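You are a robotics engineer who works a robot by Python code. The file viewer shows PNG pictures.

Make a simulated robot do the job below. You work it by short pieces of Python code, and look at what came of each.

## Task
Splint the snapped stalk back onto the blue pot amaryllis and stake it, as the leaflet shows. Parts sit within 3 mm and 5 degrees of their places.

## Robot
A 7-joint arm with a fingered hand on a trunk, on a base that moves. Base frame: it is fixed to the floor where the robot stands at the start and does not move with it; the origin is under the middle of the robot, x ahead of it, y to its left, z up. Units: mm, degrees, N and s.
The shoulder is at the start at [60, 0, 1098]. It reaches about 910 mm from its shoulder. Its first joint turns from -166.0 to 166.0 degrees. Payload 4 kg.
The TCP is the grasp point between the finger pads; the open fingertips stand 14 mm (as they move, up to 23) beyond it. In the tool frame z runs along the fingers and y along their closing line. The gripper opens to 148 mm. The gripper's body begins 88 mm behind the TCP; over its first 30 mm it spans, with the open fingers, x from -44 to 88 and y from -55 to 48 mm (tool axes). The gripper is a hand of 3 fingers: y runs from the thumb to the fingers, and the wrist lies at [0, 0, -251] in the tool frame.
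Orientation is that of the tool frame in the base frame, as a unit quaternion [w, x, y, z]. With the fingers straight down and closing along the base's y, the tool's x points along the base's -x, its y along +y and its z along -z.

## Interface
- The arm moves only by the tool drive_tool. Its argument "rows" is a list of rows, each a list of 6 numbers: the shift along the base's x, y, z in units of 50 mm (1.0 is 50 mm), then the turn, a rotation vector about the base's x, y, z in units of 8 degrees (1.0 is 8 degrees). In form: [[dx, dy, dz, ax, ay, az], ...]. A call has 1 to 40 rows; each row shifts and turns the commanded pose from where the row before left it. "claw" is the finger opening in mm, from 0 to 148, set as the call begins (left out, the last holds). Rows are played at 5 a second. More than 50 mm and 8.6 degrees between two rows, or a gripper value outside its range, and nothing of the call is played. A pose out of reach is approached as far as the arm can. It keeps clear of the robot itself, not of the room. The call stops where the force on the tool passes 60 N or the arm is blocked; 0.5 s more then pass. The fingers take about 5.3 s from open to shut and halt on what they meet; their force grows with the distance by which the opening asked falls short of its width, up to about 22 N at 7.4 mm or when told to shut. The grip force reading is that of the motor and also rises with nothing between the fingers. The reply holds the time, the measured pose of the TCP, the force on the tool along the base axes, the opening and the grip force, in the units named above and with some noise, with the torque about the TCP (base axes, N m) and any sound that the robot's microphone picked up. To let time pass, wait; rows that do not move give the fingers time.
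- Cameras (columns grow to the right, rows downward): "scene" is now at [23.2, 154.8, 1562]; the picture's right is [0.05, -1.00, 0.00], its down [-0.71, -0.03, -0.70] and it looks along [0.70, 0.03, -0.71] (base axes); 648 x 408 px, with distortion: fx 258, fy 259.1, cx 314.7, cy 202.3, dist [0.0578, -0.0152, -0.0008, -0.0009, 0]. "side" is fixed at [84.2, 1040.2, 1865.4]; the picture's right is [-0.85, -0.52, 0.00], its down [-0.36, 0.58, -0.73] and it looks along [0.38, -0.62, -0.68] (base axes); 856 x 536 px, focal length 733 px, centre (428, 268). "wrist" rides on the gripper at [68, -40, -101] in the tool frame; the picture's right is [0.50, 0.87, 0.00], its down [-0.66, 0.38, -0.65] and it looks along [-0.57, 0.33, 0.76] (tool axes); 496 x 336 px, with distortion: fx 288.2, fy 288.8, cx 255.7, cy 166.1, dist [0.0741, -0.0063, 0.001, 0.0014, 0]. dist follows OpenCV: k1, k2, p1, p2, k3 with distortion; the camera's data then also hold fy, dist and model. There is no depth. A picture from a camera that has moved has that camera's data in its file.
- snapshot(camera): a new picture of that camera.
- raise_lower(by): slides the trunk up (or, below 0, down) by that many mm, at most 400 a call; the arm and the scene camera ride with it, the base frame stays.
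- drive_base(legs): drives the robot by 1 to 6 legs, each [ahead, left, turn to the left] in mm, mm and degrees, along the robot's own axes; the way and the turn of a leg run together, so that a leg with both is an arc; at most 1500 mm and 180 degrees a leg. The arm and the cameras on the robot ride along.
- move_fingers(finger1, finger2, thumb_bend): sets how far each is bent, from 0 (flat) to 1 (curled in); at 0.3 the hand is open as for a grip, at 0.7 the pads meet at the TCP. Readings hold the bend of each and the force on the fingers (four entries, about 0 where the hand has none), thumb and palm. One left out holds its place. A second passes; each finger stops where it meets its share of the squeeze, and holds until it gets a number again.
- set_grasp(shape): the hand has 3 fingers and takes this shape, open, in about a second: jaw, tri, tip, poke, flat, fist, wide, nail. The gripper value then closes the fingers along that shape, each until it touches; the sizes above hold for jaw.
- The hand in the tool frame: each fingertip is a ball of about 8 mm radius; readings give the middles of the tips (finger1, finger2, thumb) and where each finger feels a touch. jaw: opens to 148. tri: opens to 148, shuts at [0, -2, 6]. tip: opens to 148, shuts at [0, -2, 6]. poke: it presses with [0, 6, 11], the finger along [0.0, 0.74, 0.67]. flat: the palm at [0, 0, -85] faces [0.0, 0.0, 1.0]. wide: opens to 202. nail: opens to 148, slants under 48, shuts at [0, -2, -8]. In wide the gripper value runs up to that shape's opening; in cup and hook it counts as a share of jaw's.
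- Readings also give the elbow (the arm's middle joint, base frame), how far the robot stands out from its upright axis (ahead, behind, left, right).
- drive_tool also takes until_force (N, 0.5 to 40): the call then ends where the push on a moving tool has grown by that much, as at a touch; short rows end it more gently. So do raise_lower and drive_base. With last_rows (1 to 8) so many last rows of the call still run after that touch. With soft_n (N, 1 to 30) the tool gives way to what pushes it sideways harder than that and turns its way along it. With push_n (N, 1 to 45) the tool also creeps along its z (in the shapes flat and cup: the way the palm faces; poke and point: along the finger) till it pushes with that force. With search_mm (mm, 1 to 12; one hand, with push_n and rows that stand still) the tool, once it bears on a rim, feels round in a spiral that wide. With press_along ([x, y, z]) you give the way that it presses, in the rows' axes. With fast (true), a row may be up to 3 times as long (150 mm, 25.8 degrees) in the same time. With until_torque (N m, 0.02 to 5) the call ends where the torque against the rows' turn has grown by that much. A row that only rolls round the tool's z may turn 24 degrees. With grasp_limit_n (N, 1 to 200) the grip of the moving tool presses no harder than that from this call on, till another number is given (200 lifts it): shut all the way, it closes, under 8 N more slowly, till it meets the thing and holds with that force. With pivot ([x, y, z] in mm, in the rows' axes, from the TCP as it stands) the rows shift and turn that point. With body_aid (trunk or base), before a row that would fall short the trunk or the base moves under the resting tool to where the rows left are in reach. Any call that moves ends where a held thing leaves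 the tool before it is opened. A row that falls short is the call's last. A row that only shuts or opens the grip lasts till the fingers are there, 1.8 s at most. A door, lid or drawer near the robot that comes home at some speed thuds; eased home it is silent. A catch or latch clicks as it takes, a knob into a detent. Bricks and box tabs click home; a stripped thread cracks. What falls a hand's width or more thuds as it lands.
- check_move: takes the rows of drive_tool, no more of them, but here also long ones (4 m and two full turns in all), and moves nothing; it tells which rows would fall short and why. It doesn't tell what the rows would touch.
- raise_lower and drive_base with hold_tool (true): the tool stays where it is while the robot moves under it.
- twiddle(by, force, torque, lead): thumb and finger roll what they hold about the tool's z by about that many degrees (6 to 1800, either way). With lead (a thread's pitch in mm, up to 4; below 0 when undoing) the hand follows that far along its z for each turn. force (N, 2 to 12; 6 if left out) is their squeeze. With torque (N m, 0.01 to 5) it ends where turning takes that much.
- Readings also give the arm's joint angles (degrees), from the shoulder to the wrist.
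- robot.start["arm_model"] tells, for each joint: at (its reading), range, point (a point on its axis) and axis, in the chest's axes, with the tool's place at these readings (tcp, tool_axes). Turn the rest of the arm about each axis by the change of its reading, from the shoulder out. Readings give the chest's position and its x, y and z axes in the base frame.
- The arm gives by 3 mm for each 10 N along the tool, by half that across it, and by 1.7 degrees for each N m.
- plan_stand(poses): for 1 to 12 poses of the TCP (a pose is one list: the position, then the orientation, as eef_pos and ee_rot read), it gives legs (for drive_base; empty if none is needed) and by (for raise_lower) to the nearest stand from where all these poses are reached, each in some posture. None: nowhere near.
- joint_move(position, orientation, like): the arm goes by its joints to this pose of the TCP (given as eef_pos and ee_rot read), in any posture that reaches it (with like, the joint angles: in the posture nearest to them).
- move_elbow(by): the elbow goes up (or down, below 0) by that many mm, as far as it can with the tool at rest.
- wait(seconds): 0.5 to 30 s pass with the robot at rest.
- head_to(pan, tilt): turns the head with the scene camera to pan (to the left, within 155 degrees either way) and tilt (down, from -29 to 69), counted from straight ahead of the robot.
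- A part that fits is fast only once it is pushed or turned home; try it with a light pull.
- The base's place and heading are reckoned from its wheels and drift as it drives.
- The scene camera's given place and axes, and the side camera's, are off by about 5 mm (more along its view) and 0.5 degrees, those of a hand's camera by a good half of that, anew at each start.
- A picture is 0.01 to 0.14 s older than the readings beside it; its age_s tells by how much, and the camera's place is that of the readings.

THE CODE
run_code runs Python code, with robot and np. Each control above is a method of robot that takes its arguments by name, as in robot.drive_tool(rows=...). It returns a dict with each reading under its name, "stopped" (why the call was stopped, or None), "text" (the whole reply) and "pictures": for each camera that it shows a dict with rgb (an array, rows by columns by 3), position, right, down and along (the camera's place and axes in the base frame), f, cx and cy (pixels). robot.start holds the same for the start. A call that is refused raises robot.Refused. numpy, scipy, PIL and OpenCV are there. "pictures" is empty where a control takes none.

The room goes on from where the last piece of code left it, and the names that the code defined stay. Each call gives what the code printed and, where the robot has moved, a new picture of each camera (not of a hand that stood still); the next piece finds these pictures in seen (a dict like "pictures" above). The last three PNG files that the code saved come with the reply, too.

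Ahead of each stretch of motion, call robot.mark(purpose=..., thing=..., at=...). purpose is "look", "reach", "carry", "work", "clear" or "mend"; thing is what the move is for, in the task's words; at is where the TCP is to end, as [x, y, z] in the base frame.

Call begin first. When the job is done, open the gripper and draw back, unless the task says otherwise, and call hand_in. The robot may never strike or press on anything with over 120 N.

Request:
begin()

```text
The code runs in /workdir/runs/start0.
clock: 0.0
eef_pos: [329.3, -123.7, 1229.2]
ee_rot: [0.0, 0.0, 1.0, 0.0]
contact_force: [-0.3, 0.4, 0.3]
ft_torque: [0.03, -0.03, -0.02]
grip_width: 147.8
grip_force: 0.1
shape: jaw
bend: [0.3, 0.3, 0.3]
finger forces: [0.0, 0.1, 0.0, 0.0, 0.0, 0.0]
fingertips: [[71.5, 40.9, 6.6], [-71.0, 41.1, 5.4], [-0.3, -82.4, 6.0]]
joint angles: [-12.8, -12.6, -29.9, 99.0, -6.2, 91.9, -106.7]
elbow: [23.5, -23.7, 1433.7]
trunk travel left (down, up): [-533.0, 57.0]
robot x, y, heading: [-1.1, -3.3, 0.2]
stands out: [413.0, 285.0, 332.0, 261.0]
chest position: [-0.1, -0.4, 1098.5]
chest axes: [[1.0, 0.0, 0.0], [0.0, 1.0, 0.0], [0.0, 0.0, 1.0]]
head pan, tilt: [2.6, 45.6]
at 0 s; pictures: scene, wrist, side
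```

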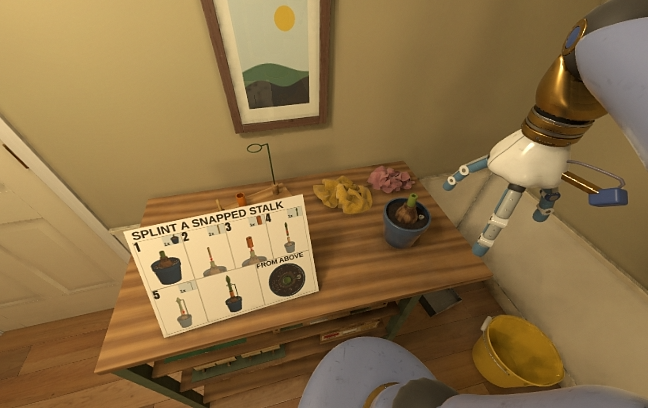

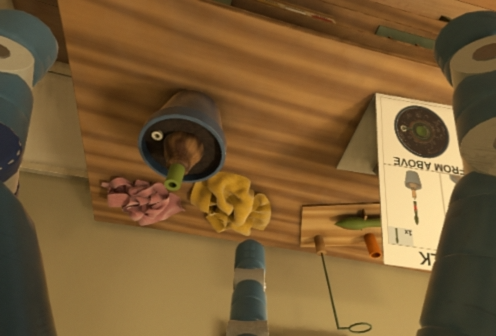

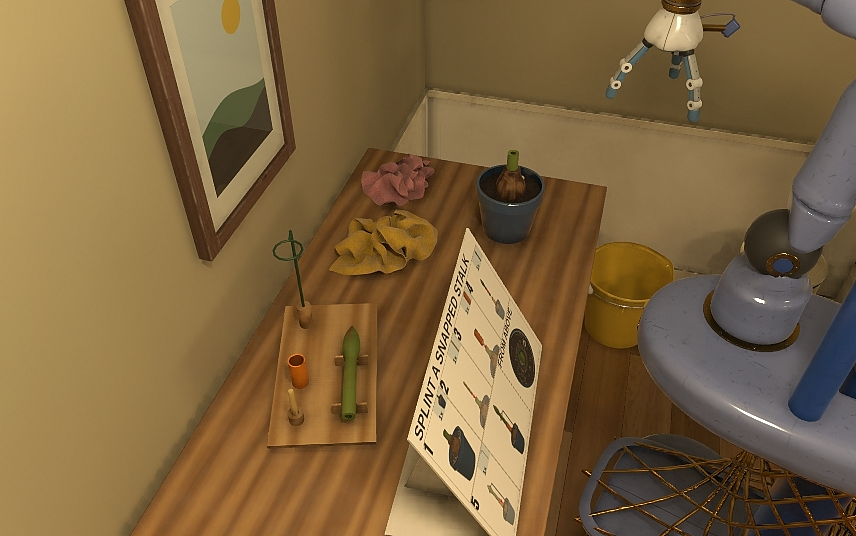

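```python
import numpy as np, cv2
from PIL import Image
print(robot.start.keys())
print(robot.start['arm_model'])
P=robot.start['pictures']
for k,v in P.items(): print(k,{a:b for a,b in v.items() if a!='rgb'})
def crop(p,box,s,name):
    im=Image.fromarray(p['rgb']).crop(box)
    im=im.resize((im.width*s,im.height*s),Image.BICUBIC); im.save(name)
crop(P['scene'],(115,185,335,345),6,'a.png')
crop(P['side'],(400,220,560,536),4,'b.png')
crop(P['side'],(250,220,400,460),5,'c.png')
```

```text
dict_keys(['stopped', 'text', 'clock', 'eef_pos', 'ee_rot', 'contact_force', 'ft_torque', 'grip_width', 'grip_force', 'shape', 'bend', 'finger forces', 'fingertips', 'joint angles', 'elbow', 'trunk travel left (down, up)', 'robot x, y, heading', 'stands out', 'chest position', 'chest axes', 'head pan, tilt', 'pictures', 'arm_model'])
{'at': [-12.82, -12.57, -29.93, 99.04, -6.23, 91.88, -106.72], 'range': [[-164.0, 164.0], [-84.0, 118.0], [-147.0, 147.0], [2.0, 147.0], [-164.0, 164.0], [-115.0, 115.0], [-172.0, 172.0]], 'point': [[60.0, 0.0, -161.7], [60.0, 0.0, 0.2], [38.6, -4.9, 98.8], [22.8, -27.2, 335.6], [119.5, -60.4, 375.3], [330.0, -123.6, 382.5], [330.0, -123.6, 312.5]], 'axis': [[0.0, 0.0, -1.0], [-0.2218, 0.9751, 0.0], [-0.2122, -0.0483, 0.976], [0.2825, 0.9531, 0.1086], [0.9572, -0.2875, 0.0328], [0.2876, 0.9577, 0.0001], [0.0, 0.0001, -1.0]], 'slides': [False, False, False, False, False, False, False], 'tcp': [330.0, -123.6, 131.8], 'tool_axes': [[-1.0, 0.0, 0.0], [0.0, 1.0, 0.0001], [0.0, 0.0001, -1.0]]}
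scene {'position': array([  23.2,  154.8, 1562. ]), 'right': array([ 0.0454, -0.999 ,  0.    ]), 'down': array([-0.7142, -0.0325, -0.6992]), 'along': array([ 0.6985,  0.0317, -0.7149]), 'f': 258.0, 'cx': 314.7, 'cy': 202.3, 'fy': 259.1, 'dist': array([ 0.0578, -0.0152, -0.0008, -0.0009,  0.    ]), 'model': 'radial', 'age_s': 0.043}
wrist {'position': array([ 261.9, -162.8, 1329.9]), 'right': array([-5.016e-01,  8.651e-01,  7.000e-04]), 'down': array([0.654 , 0.3787, 0.6549]), 'along': array([ 0.5663,  0.3288, -0.7558]), 'f': 288.2, 'cx': 255.7, 'cy': 166.1, 'fy': 288.8, 'dist': array([ 0.0741, -0.0063,  0.001 ,  0.0014,  0.    ]), 'model': 'radial', 'age_s': 0.038}
side {'position': array([  84.2, 1040.2, 1865.4]), 'right': array([-0.8525, -0.5228,  0.    ]), 'down': array([-0.3571,  0.5824, -0.7303]), 'along': array([ 0.3818, -0.6225, -0.6831]), 'f': 732.9, 'cx': 428.0, 'cy': 268.0, 'age_s': 0.061}
at 0 s; pictures: a.png, b.png, c.png
```

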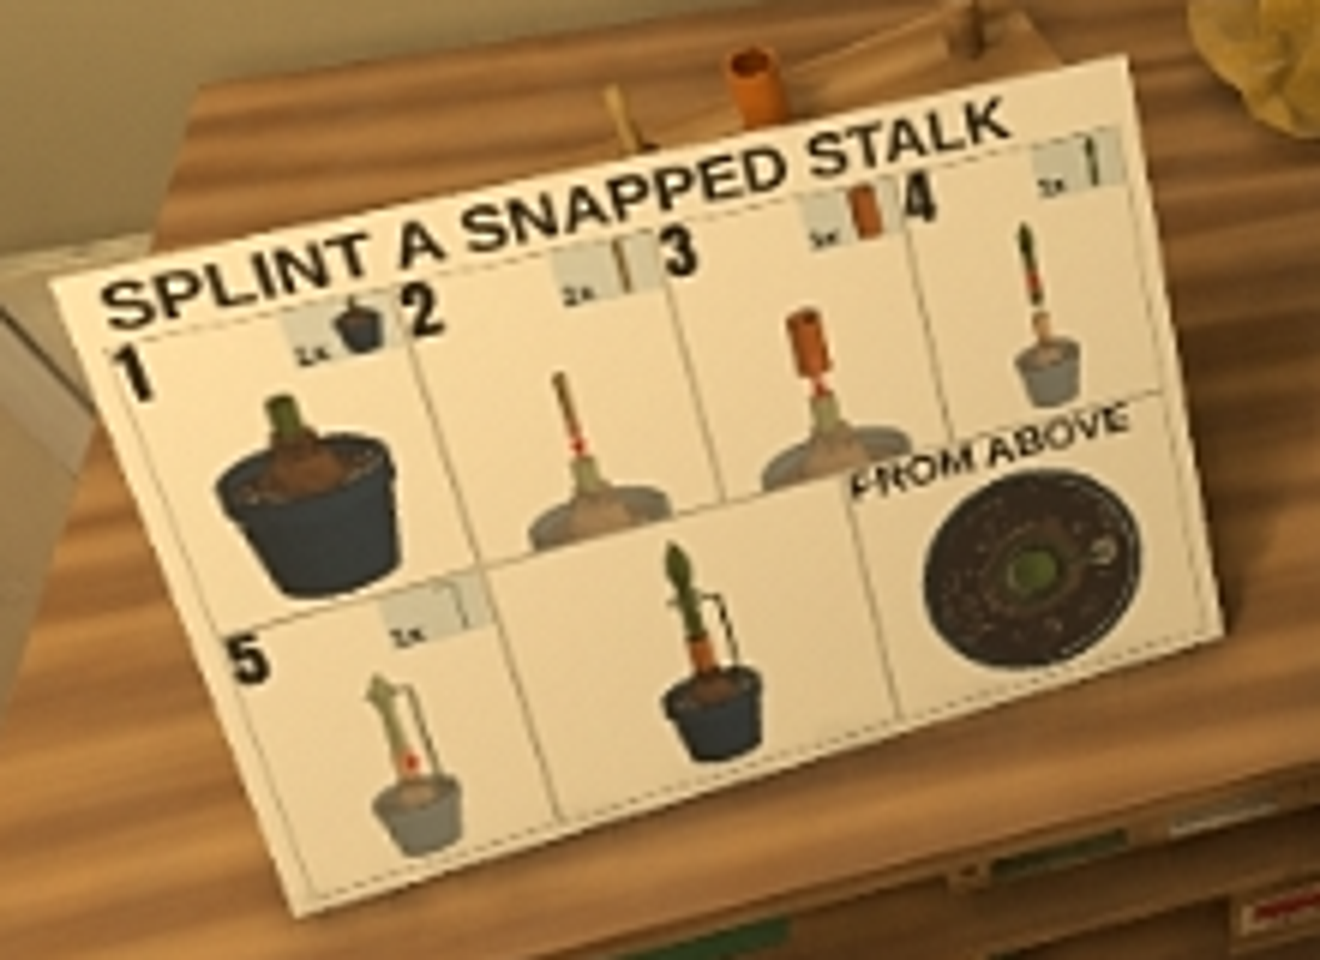

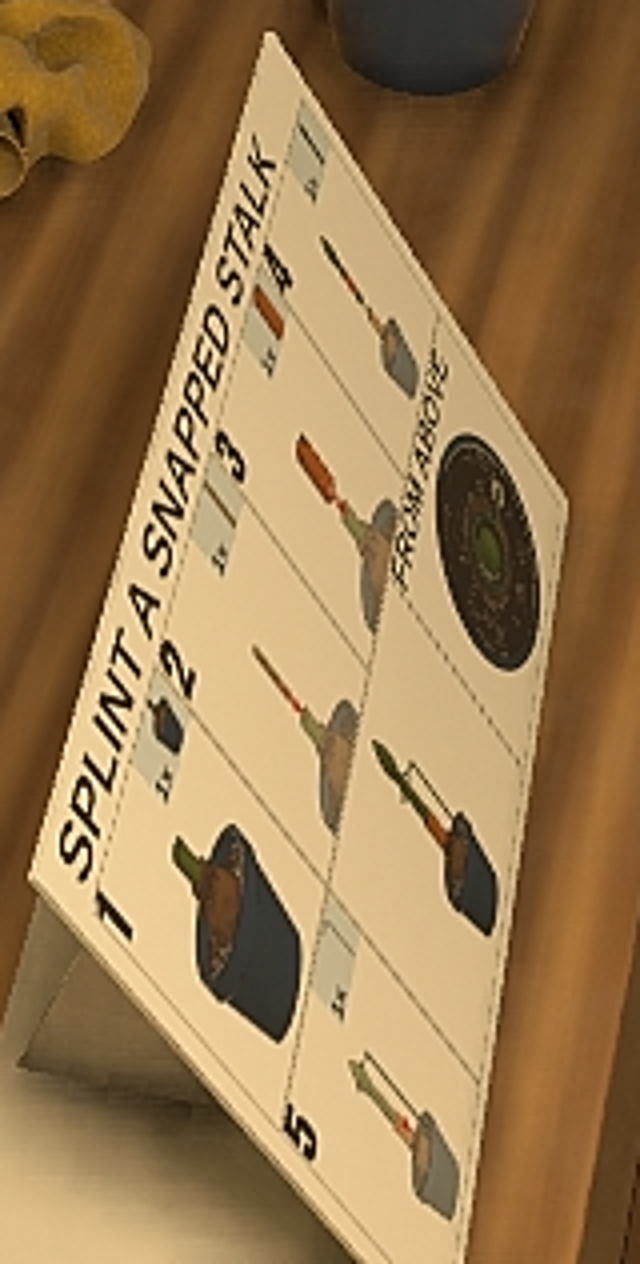

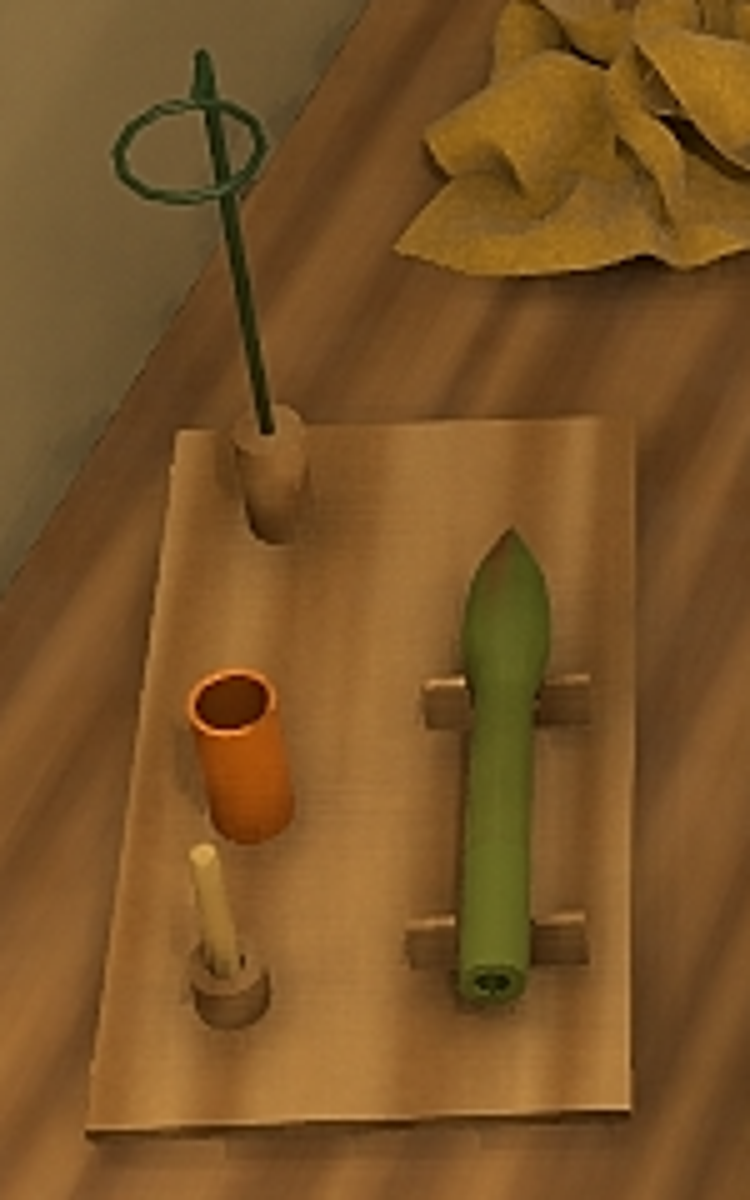

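```python
from scipy.spatial.transform import Rotation as Rot
from scipy.optimize import least_squares
np.set_printoptions(precision=2,suppress=True,linewidth=150)
def snap(cam,n=8):
    ps=[robot.snapshot(camera=cam)['pictures'][cam] for i in range(n)]
    p=dict(ps[-1]); p['rgb']=np.mean([q['rgb'].astype(float) for q in ps],0).round().astype(np.uint8)
    for k in ['position','right','down','along']:
        p[k]=np.mean([q[k] for q in ps],0)
    return p
def Kof(p): return np.array([[p['f'],0,p['cx']],[0,p.get('fy',p['f']),p['cy']],[0,0,1.]])
def Rof(p):
    R=np.array([p['right'],p['down'],p['along']]); u,s,vt=np.linalg.svd(R); return u@vt
def ray(p,uv):
    x=cv2.undistortPoints(np.array([[uv]],float),Kof(p),np.array(p.get('dist',np.zeros(5)),float))[0,0]
    d=Rof(p).T@np.array([x[0],x[1],1]); return d/np.linalg.norm(d)
def proj(p,X):
    X=np.atleast_2d(np.array(X,float)); c=(X-p['position'])@Rof(p).T
    return cv2.projectPoints(c,np.zeros(3),np.zeros(3),Kof(p),np.array(p.get('dist',np.zeros(5)),float))[0][:,0]
def onz(p,uv,z):
    d=ray(p,uv); return p['position']+d*(z-p['position'][2])/d[2]
def tri(*obs):
    A=np.zeros((3,3));b=np.zeros(3)
    for p,uv in obs:
        d=ray(p,uv); M=np.eye(3)-np.outer(d,d); A+=M;b+=M@p['position']
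    X=np.linalg.solve(A,b)
    return X,[np.round(proj(p,X)[0]-uv,1) for p,uv in obs]
from PIL import ImageDraw
def crop(p,box,s,name,gain=1.0,grid=10,pts=None):
    a=np.clip(255*(p['rgb']/255.*gain)**0.85,0,255).astype(np.uint8)
    im=Image.fromarray(a).crop(box)
    im=im.resize((im.width*s,im.height*s),Image.BICUBIC)
    d=ImageDraw.Draw(im)
    if grid:
        for x in range((box[0]//grid+1)*grid,box[2],grid):
            X=(x-box[0]+.5)*s; d.line([X,0,X,8],fill=(0,255,255)); d.text((X-8,10),str(x),fill=(0,255,255))
            for y in range((box[1]//grid+1)*grid,box[3],grid):
                Y=(y-box[1]+.5)*s; d.point([X,Y],fill=(0,255,255))
        for y in range((box[1]//grid+1)*grid,box[3],grid):
            Y=(y-box[1]+.5)*s; d.line([0,Y,8,Y],fill=(0,255,255)); d.text((10,Y-5),str(y),fill=(0,255,255))
    if pts is not None:
        for u,v in pts:
            X=(u-box[0]+.5)*s;Y=(v-box[1]+.5)*s; d.ellipse([X-1.2,Y-1.2,X+1.2,Y+1.2],fill=(255,0,255))
    im.save(name)
S0=snap('side');H0=snap('scene');W0=snap('wrist')
crop(S0,(465,140,555,250),9,'a.png',1.4)
crop(H0,(370,185,445,255),12,'b.png',1.4)
crop(W0,(125,80,240,205),8,'c.png',1.4)
```

```text
at 0 s; pictures: a.png, b.png, c.png
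```

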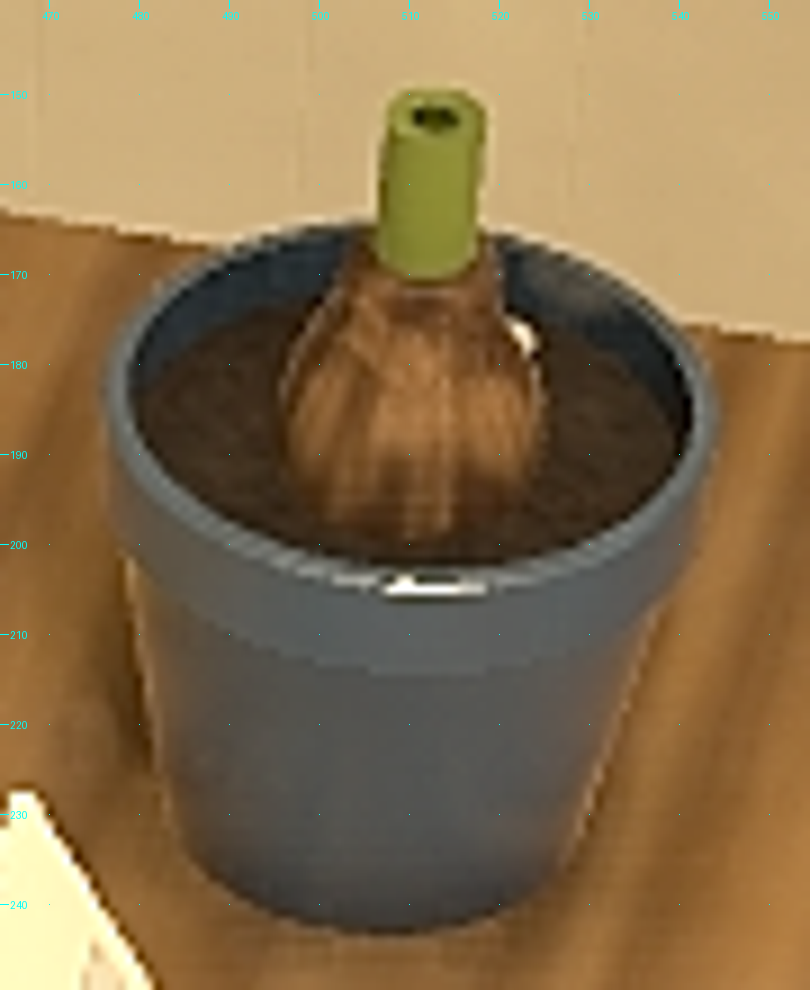

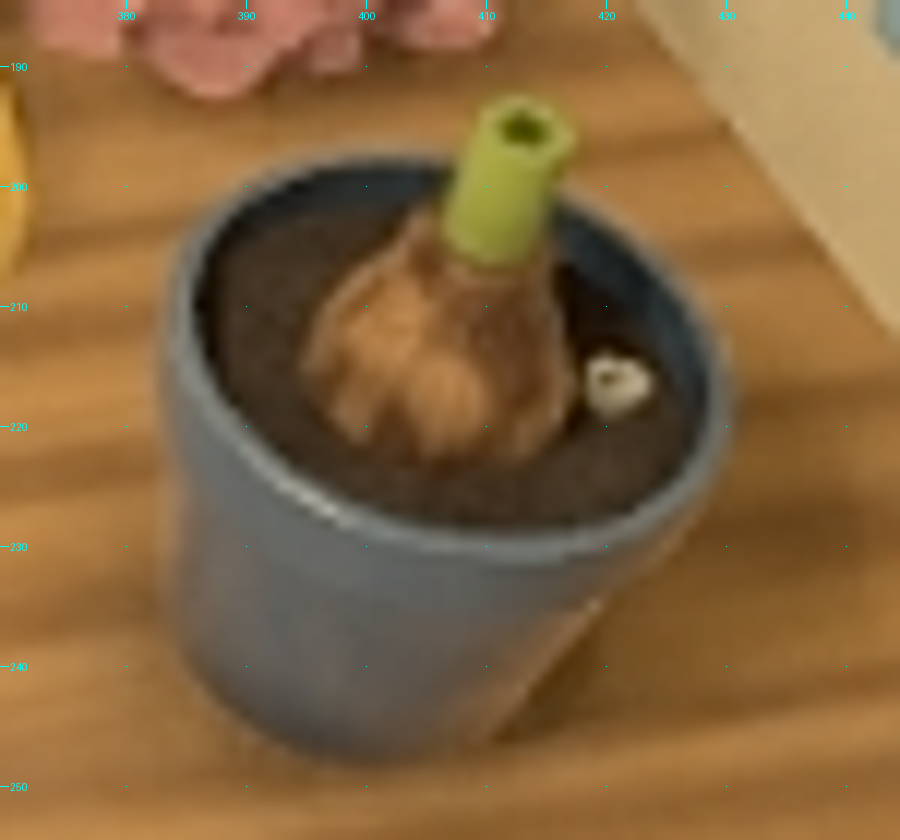

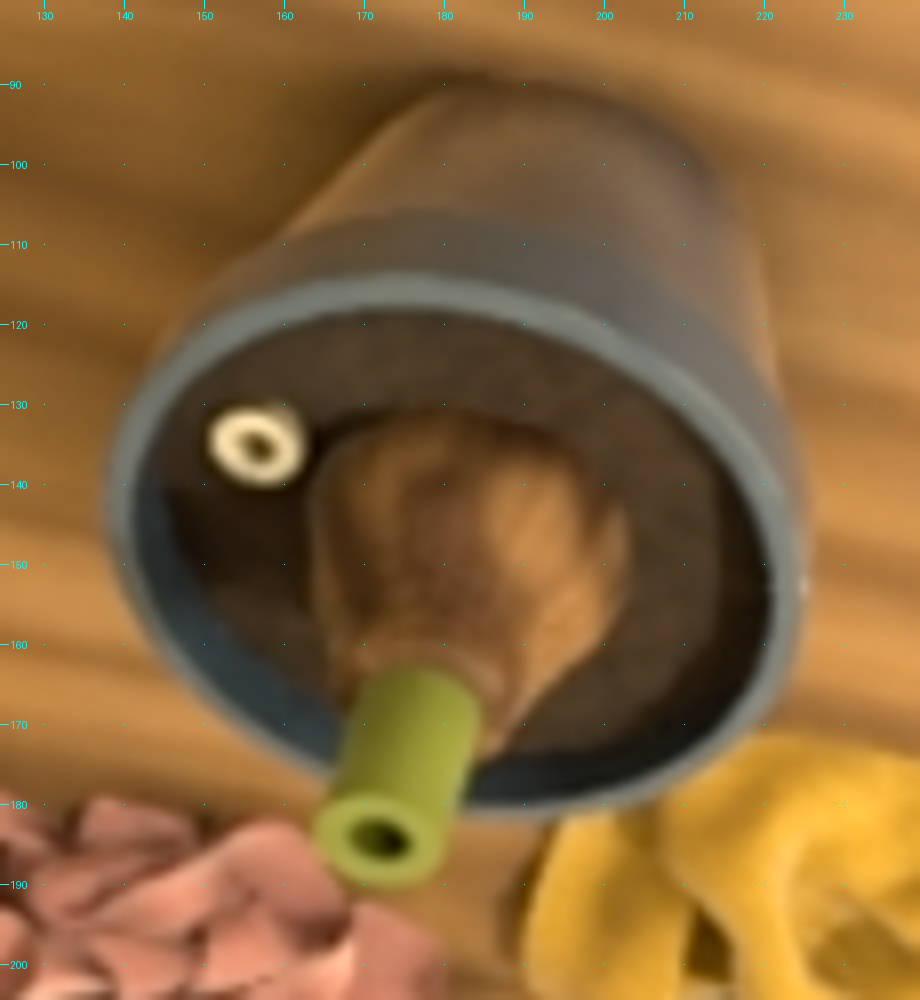

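```python
print('stump',tri((S0,(512.8,152.5)),(H0,(412.9,195.2)),(W0,(172.0,184.3))))
print('socket',tri((H0,(420.6,216.0)),(W0,(156.5,135.3))))
crop(S0,(260,222,390,452),6,'a.png',1.4)
crop(H0,(205,135,300,215),11,'b.png',1.2)
crop(W0,(295,195,395,336),8,'c.png',1.4)
```

```text
stump (array([ 592.68, -116.02, 1017.99]), [array([-0.8, -0.4]), array([0.8, 1.2]), array([0.7, 1.6])])
socket (array([ 597.29, -165.62,  921.48]), [array([0.2, 1.1]), array([-0.5,  2.1])])
at 0 s; pictures: a.png, b.png, c.png
```

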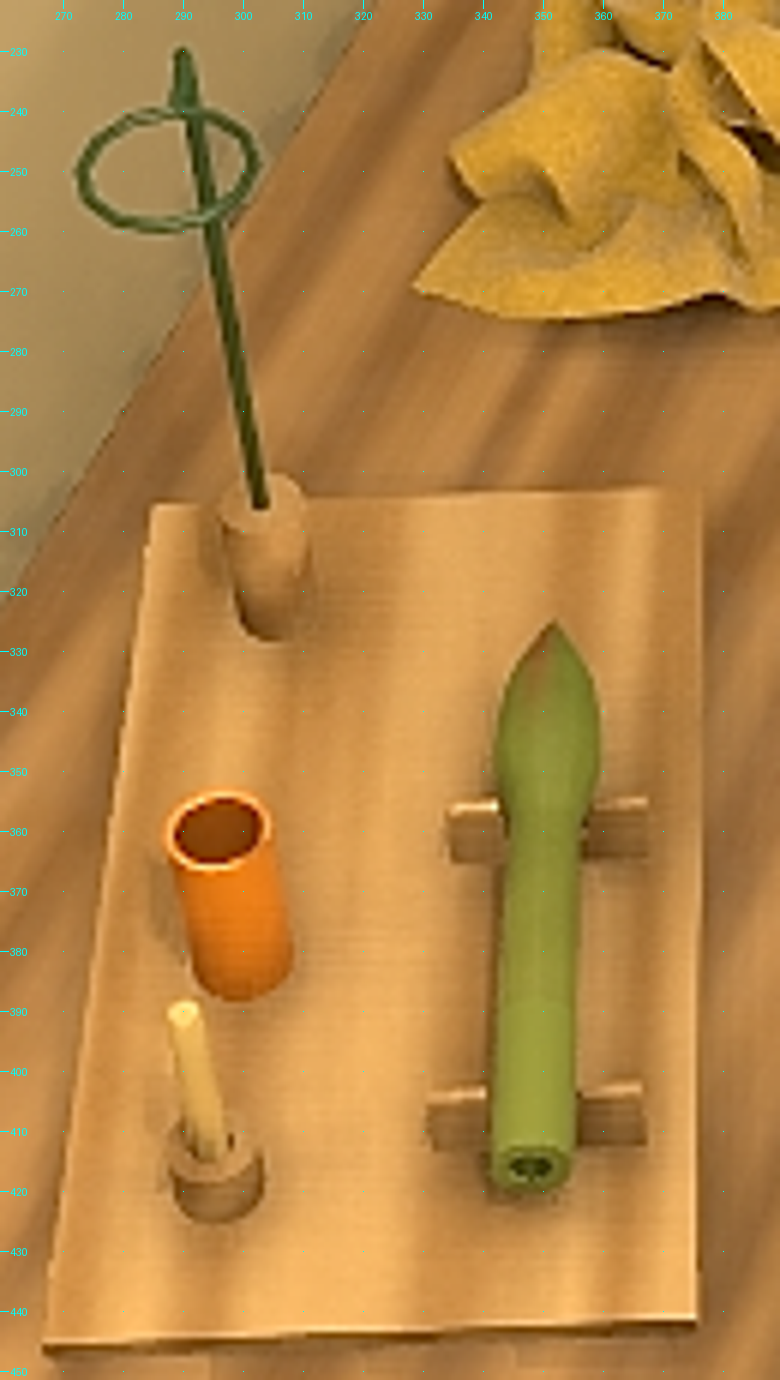

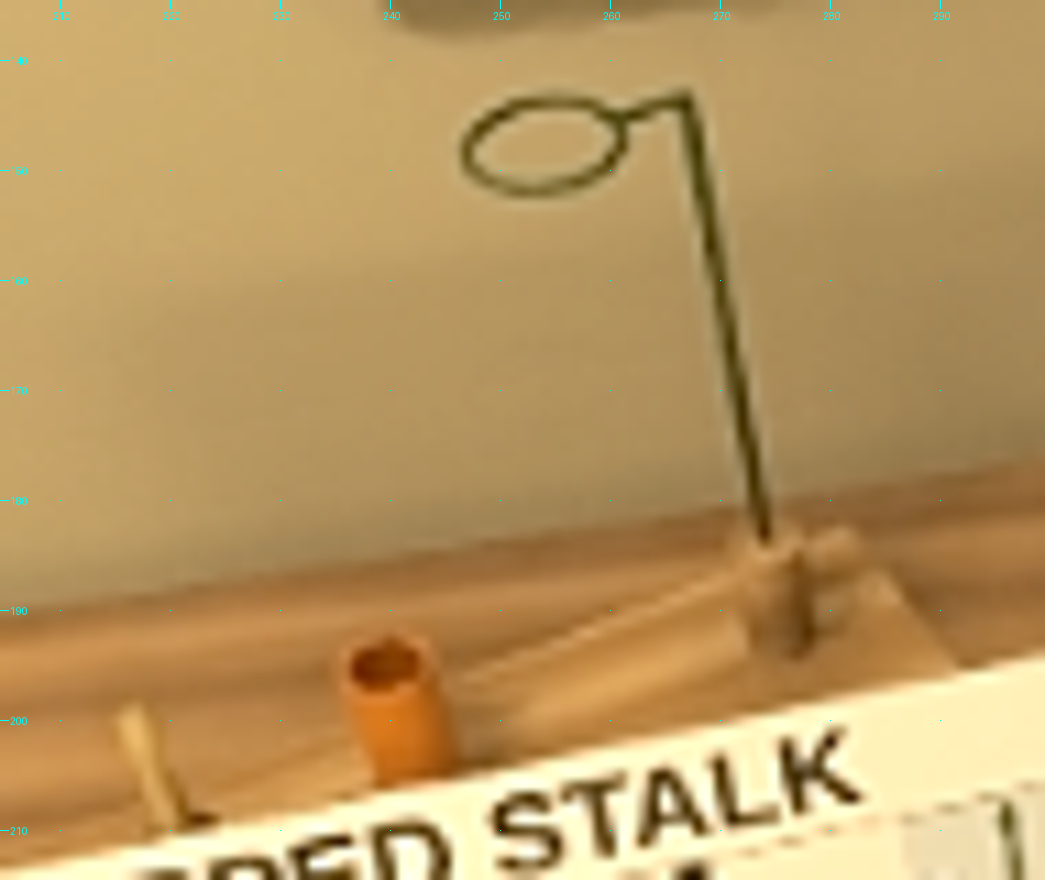

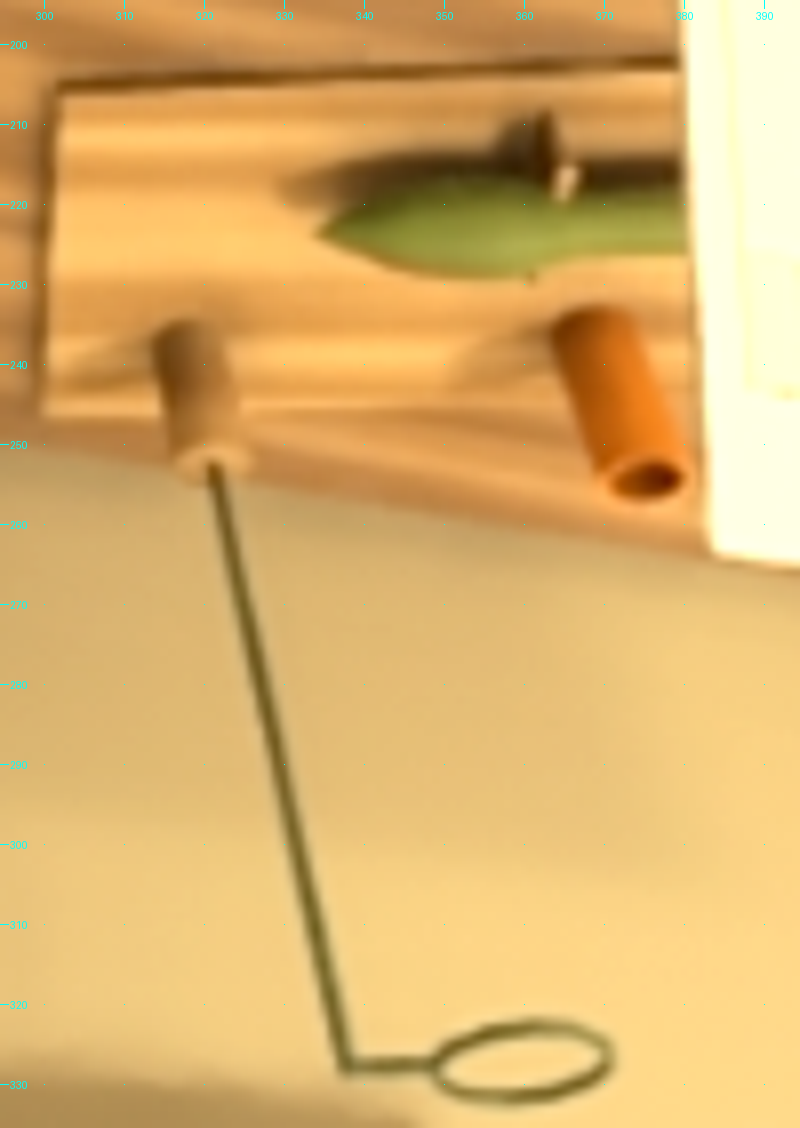

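```python
obs={
'stump':[(S0,(512.8,152.5)),(H0,(412.9,195.2)),(W0,(172.0,184.3))],
'socket':[(H0,(420.6,216.0)),(W0,(156.5,135.3))],
'staketop':[(S0,(289.6,230.5)),(H0,(266.7,143.6)),(W0,(337.7,327.9))],
'ring':[(S0,(287.3,249.7)),(H0,(253.9,147.7)),(W0,(359.7,327.1))],
'stakehold':[(S0,(303.0,305.6)),(H0,(274.1,184.0)),(W0,(321.1,252.2))],
'sleeve':[(S0,(295.7,359.7)),(H0,(239.5,195.0)),(W0,(375.0,254.3))],
'pin':[(S0,(290.0,390.3)),(H0,(216.3,199.2))],
'budtip':[(S0,(351.7,324.8)),(W0,(333.6,223.6))],
'trayA':[(S0,(376.5,302.7)),(W0,(301.5,206.2))],
'trayB':[(S0,(284.5,305.5)),(W0,(299.7,246.5))],
'leafTR':[(S0,(467.2,227.5)),(H0,(302.5,193.8))],
'leafTL':[(S0,(407,439)),(H0,(122.7,230.7))],
'leafBR':[(S0,(541.7,345)),(H0,(318.6,290.6)),(W0,(376,93.5))],
}
for k,o in obs.items(): print(k,*tri(*o))
crop(S0,(120,0,620,300),3,'a.png',1.3,grid=20)
crop(H0,(190,0,510,300),4,'b.png',1.1,grid=20)
crop(W0,(0,0,496,336),3,'c.png',1.3,grid=20)
```

```text
stump [ 592.68 -116.02 1017.99] [array([-0.8, -0.4]), array([0.8, 1.2]), array([0.7, 1.6])]
socket [ 597.29 -165.62  921.48] [array([0.2, 1.1]), array([-0.5,  2.1])]
staketop [ 782.1   353.02 1064.25] [array([-0.7, -0.5]), array([0.4, 0.2]), array([ 0.7, -0.2])]
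ring [ 754.91  392.17 1063.53] [array([-0.7, -0.7]), array([0.3, 0.4]), array([0.5, 0.1])]
stakehold [783.41 349.63 877.19] [array([-0.5, -0.3]), array([0.3, 0.5]), array([0.3, 0.4])]
sleeve [704.64 465.69 887.85] [array([-0.4, -0.1]), array([0.2, 0.4]), array([0.2, 0.5])]
pin [658.37 532.82 909.79] [array([-0.3, -0.5]), array([-0.1,  0.3])]
budtip [691.31 323.04 850.79] [array([0.1, 0.1]), array([-0.1,  0.1])]
trayA [700.28 230.7  824.71] [array([-0., -0.]), array([ 0., -0.])]
trayB [850.18 332.2  825.44] [array([-0.1, -0.1]), array([ 0. , -0.1])]
leafTR [ 517.6   210.19 1085.05] [array([-0.3, -0.7]), array([-0.1,  0.4])]
leafTL [ 379.43  608.8  1084.66] [array([0.1, 0.1]), array([ 0. , -0.1])]
leafBR [373.68 160.5  826.79] [array([ 0.5, -0.5]), array([-0.5,  0.8]), array([-1.2,  1.1])]
at 0 s; pictures: a.png, b.png, c.png
```

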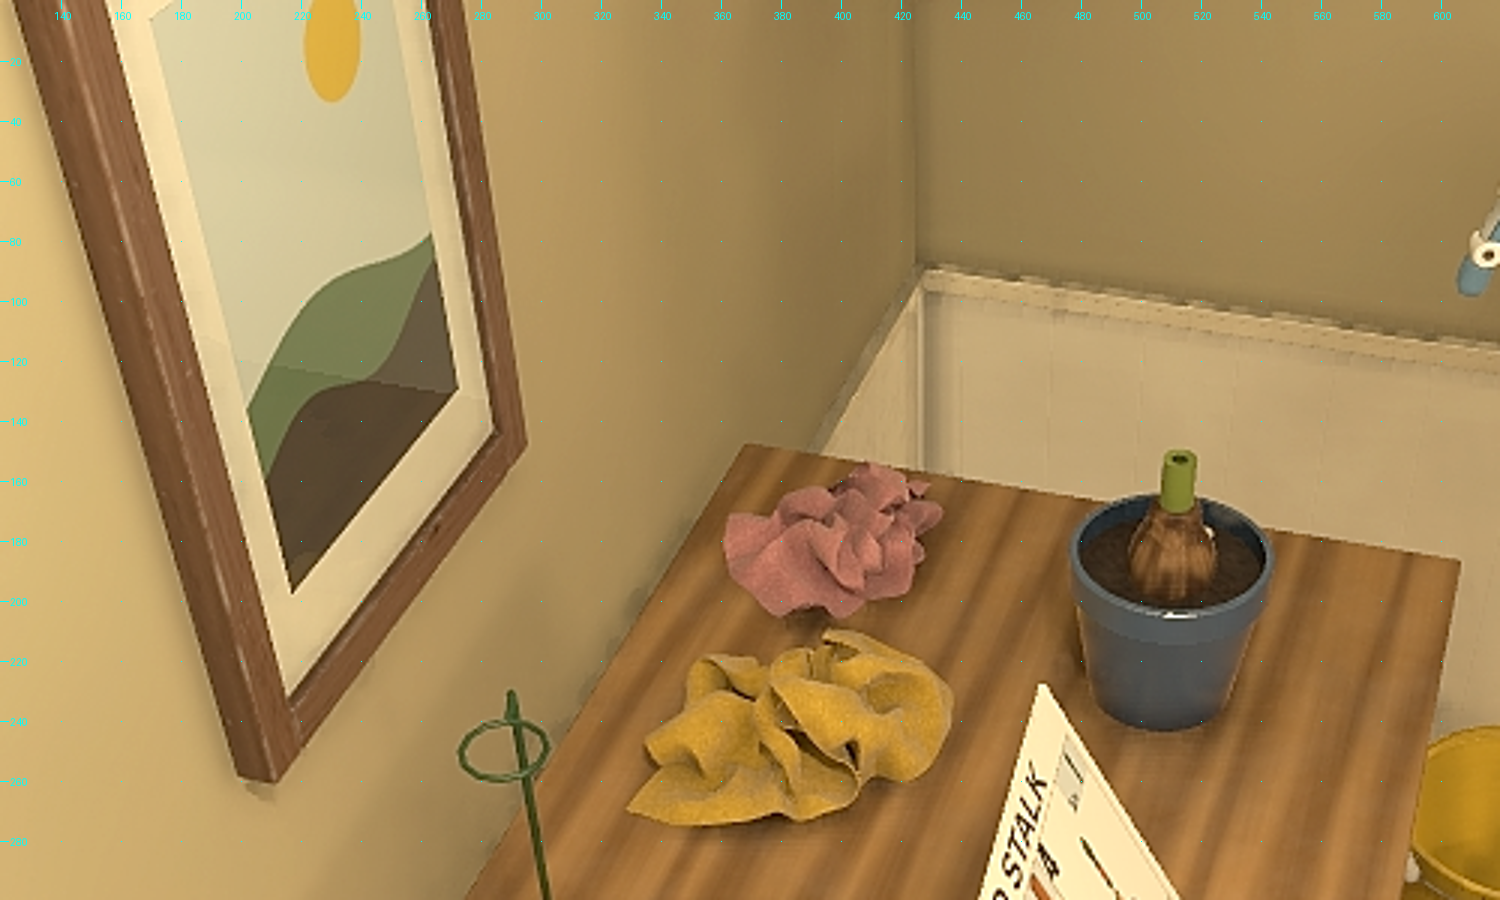

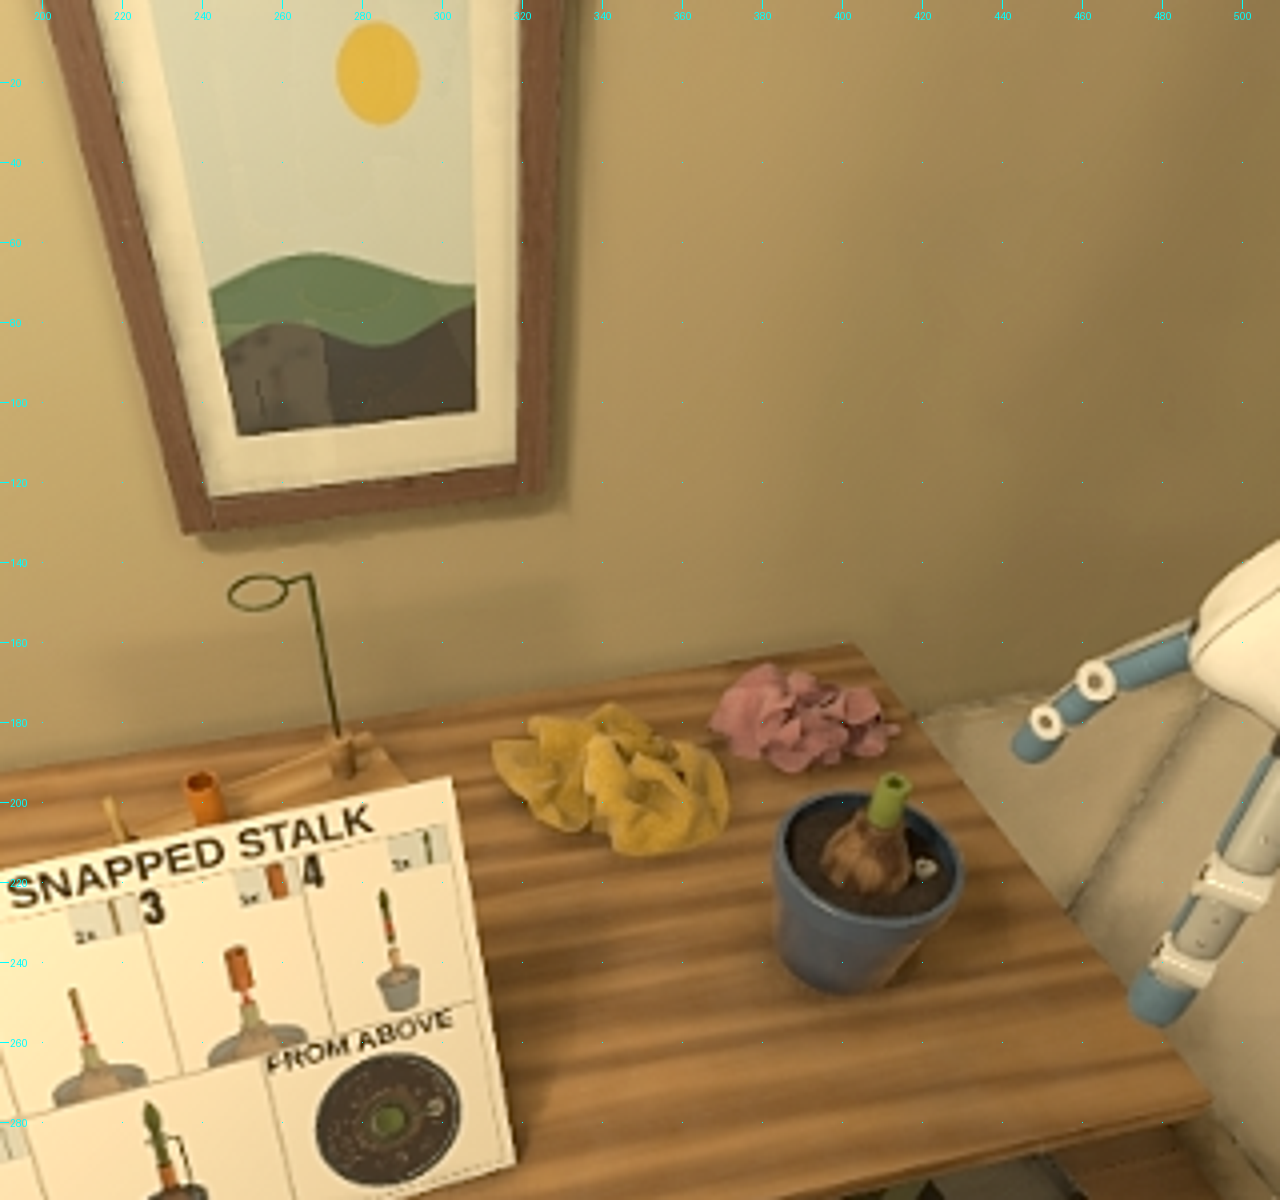

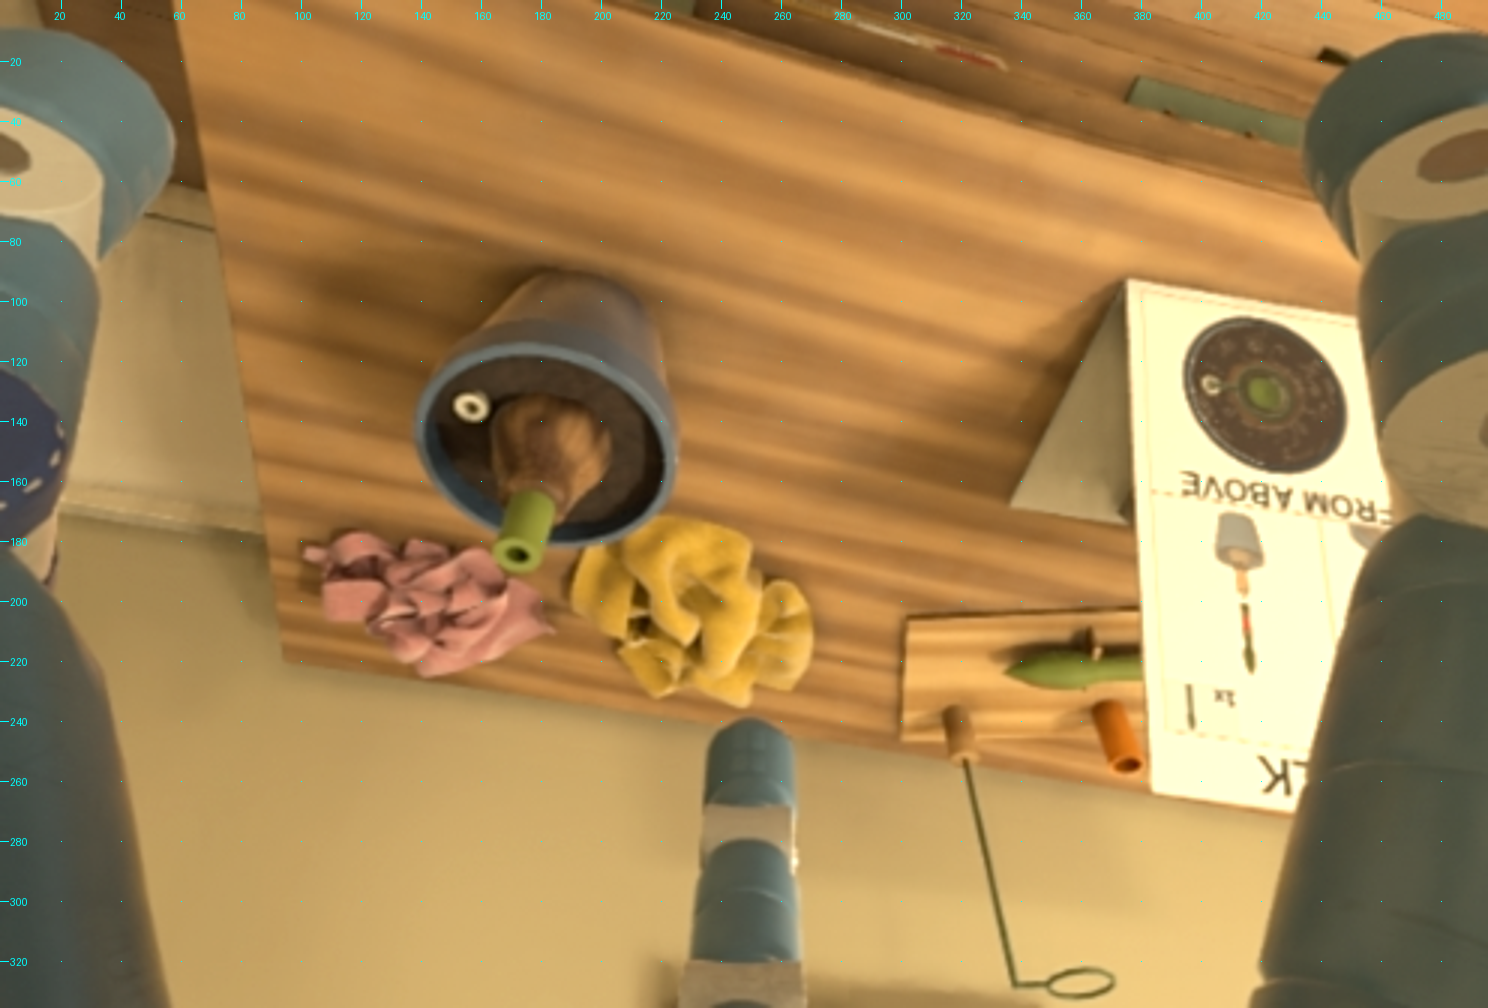

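```python
obs.update({
'picBL':[(S0,(216.3,197.3)),(H0,(249.0,108.5))],
'picBR':[(S0,(272.0,129.0)),(H0,(308.6,102.0))],
'sun':[(S0,(229.7,14.0)),(H0,(284.3,17.5))],
'tabFR':[(S0,(367.7,147.5)),(H0,(403.2,160.5)),(W0,(93.5,219.7))],
'tabNR':[(S0,(606.5,186.5)),(H0,(493.5,275.2))],
})
for k,o in obs.items(): print(k,*tri(*o))
for nm,uv,z in [('stalkend',(347.7,415.7),850.8),('trayC',(375.3,441),825),('trayD',(266.5,445),825),('cr1',(350,355.5),850),('cr2',(348.5,403),850),('pinbase',(295.5,419.5),825),('sleevebase',(299.5,381.5),825),('leafback',(386,535),820)]:
    print(nm,onz(S0,uv,z))
print(onz(W0,(336,168),820))
def Rq(q): return Rot.from_quat([q[1],q[2],q[3],q[0]]).as_matrix()
def qR(R):
    q=Rot.from_matrix(R).as_quat(); return [float(q[3]),float(q[0]),float(q[1]),float(q[2])]
def Rz(a): return Rot.from_euler('z',a,degrees=True).as_matrix()
Rdown=Rq([0,0,1,0])
for nm,p in [('pin',[658,533,900]),('sleeve',[705,466,875]),('stake',[782,353,1050]),('stake up',[782,353,1120]),('stalk',[650,390,850]),('pot',[593,-116,1050]),('pot hi',[593,-160,1250])]:
    print(nm,robot.plan_stand(poses=[p+qR(Rdown)])['text'])
```

```text
stump [ 592.68 -116.02 1017.99] [array([-0.8, -0.4]), array([0.8, 1.2]), array([0.7, 1.6])]
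socket [ 597.29 -165.62  921.48] [array([0.2, 1.1]), array([-0.5,  2.1])]
staketop [ 782.1   353.02 1064.25] [array([-0.7, -0.5]), array([0.4, 0.2]), array([ 0.7, -0.2])]
ring [ 754.91  392.17 1063.53] [array([-0.7, -0.7]), array([0.3, 0.4]), array([0.5, 0.1])]
stakehold [783.41 349.63 877.19] [array([-0.5, -0.3]), array([0.3, 0.5]), array([0.3, 0.4])]
sleeve [704.64 465.69 887.85] [array([-0.4, -0.1]), array([0.2, 0.4]), array([0.2, 0.5])]
pin [658.37 532.82 909.79] [array([-0.3, -0.5]), array([-0.1,  0.3])]
budtip [691.31 323.04 850.79] [array([0.1, 0.1]), array([-0.1,  0.1])]
trayA [700.28 230.7  824.71] [array([-0., -0.]), array([ 0., -0.])]
trayB [850.18 332.2  825.44] [array([-0.1, -0.1]), array([ 0. , -0.1])]
leafTR [ 517.6   210.19 1085.05] [array([-0.3, -0.7]), array([-0.1,  0.4])]
leafTL [ 379.43  608.8  1084.66] [array([0.1, 0.1]), array([ 0. , -0.1])]
leafBR [373.68 160.5  826.79] [array([ 0.5, -0.5]), array([-0.5,  0.8]), array([-1.2,  1.1])]
picBL [ 864.73  418.58 1145.45] [array([-0.3, -0.9]), array([-0.1,  0.4])]
picBR [ 919.02  217.83 1147.63] [array([-0.3, -1.3]), array([-0.2,  0.7])]
sun [ 902.9   280.43 1389.93] [array([-0.2, -1.8]), array([-0.3,  1.1])]
tabFR [1042.66 -223.47  813.71] [array([-1., -1.]), array([0.7, 1.1]), array([1.1, 0.9])]
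tabNR [ 458.28 -379.75  817.74] [array([-0.4, -0.7]), array([-0.2,  0.6])]
stalkend [576.93 492.89 850.8 ]
trayC [520.54 496.02 825.  ]
trayD [669.34 596.33 825.  ]
cr1 [650.86 384.59 850.  ]
cr2 [591.48 470.74 850.  ]
pinbase [660.59 531.73 825.  ]
sleevebase [706.12 464.37 825.  ]
leafback [415.22 621.22 820.  ]
[554.88 224.53 820.  ]
pin legs: [[375.0, 1050.0, 0.0], [0.0, 0.0, -15.0]]
by: 0.0
sleeve legs: None
by: None
stake legs: None
by: None
stake up legs: None
by: None
stalk legs: [[0.0, 225.0, 0.0]]
by: 0.0
pot legs: [[75.0, 0.0, 0.0]]
by: 0.0
pot hi legs: [[150.0, -300.0, 0.0]]
by: 0.0
at 0 s; pictures: scene, wrist, side
```

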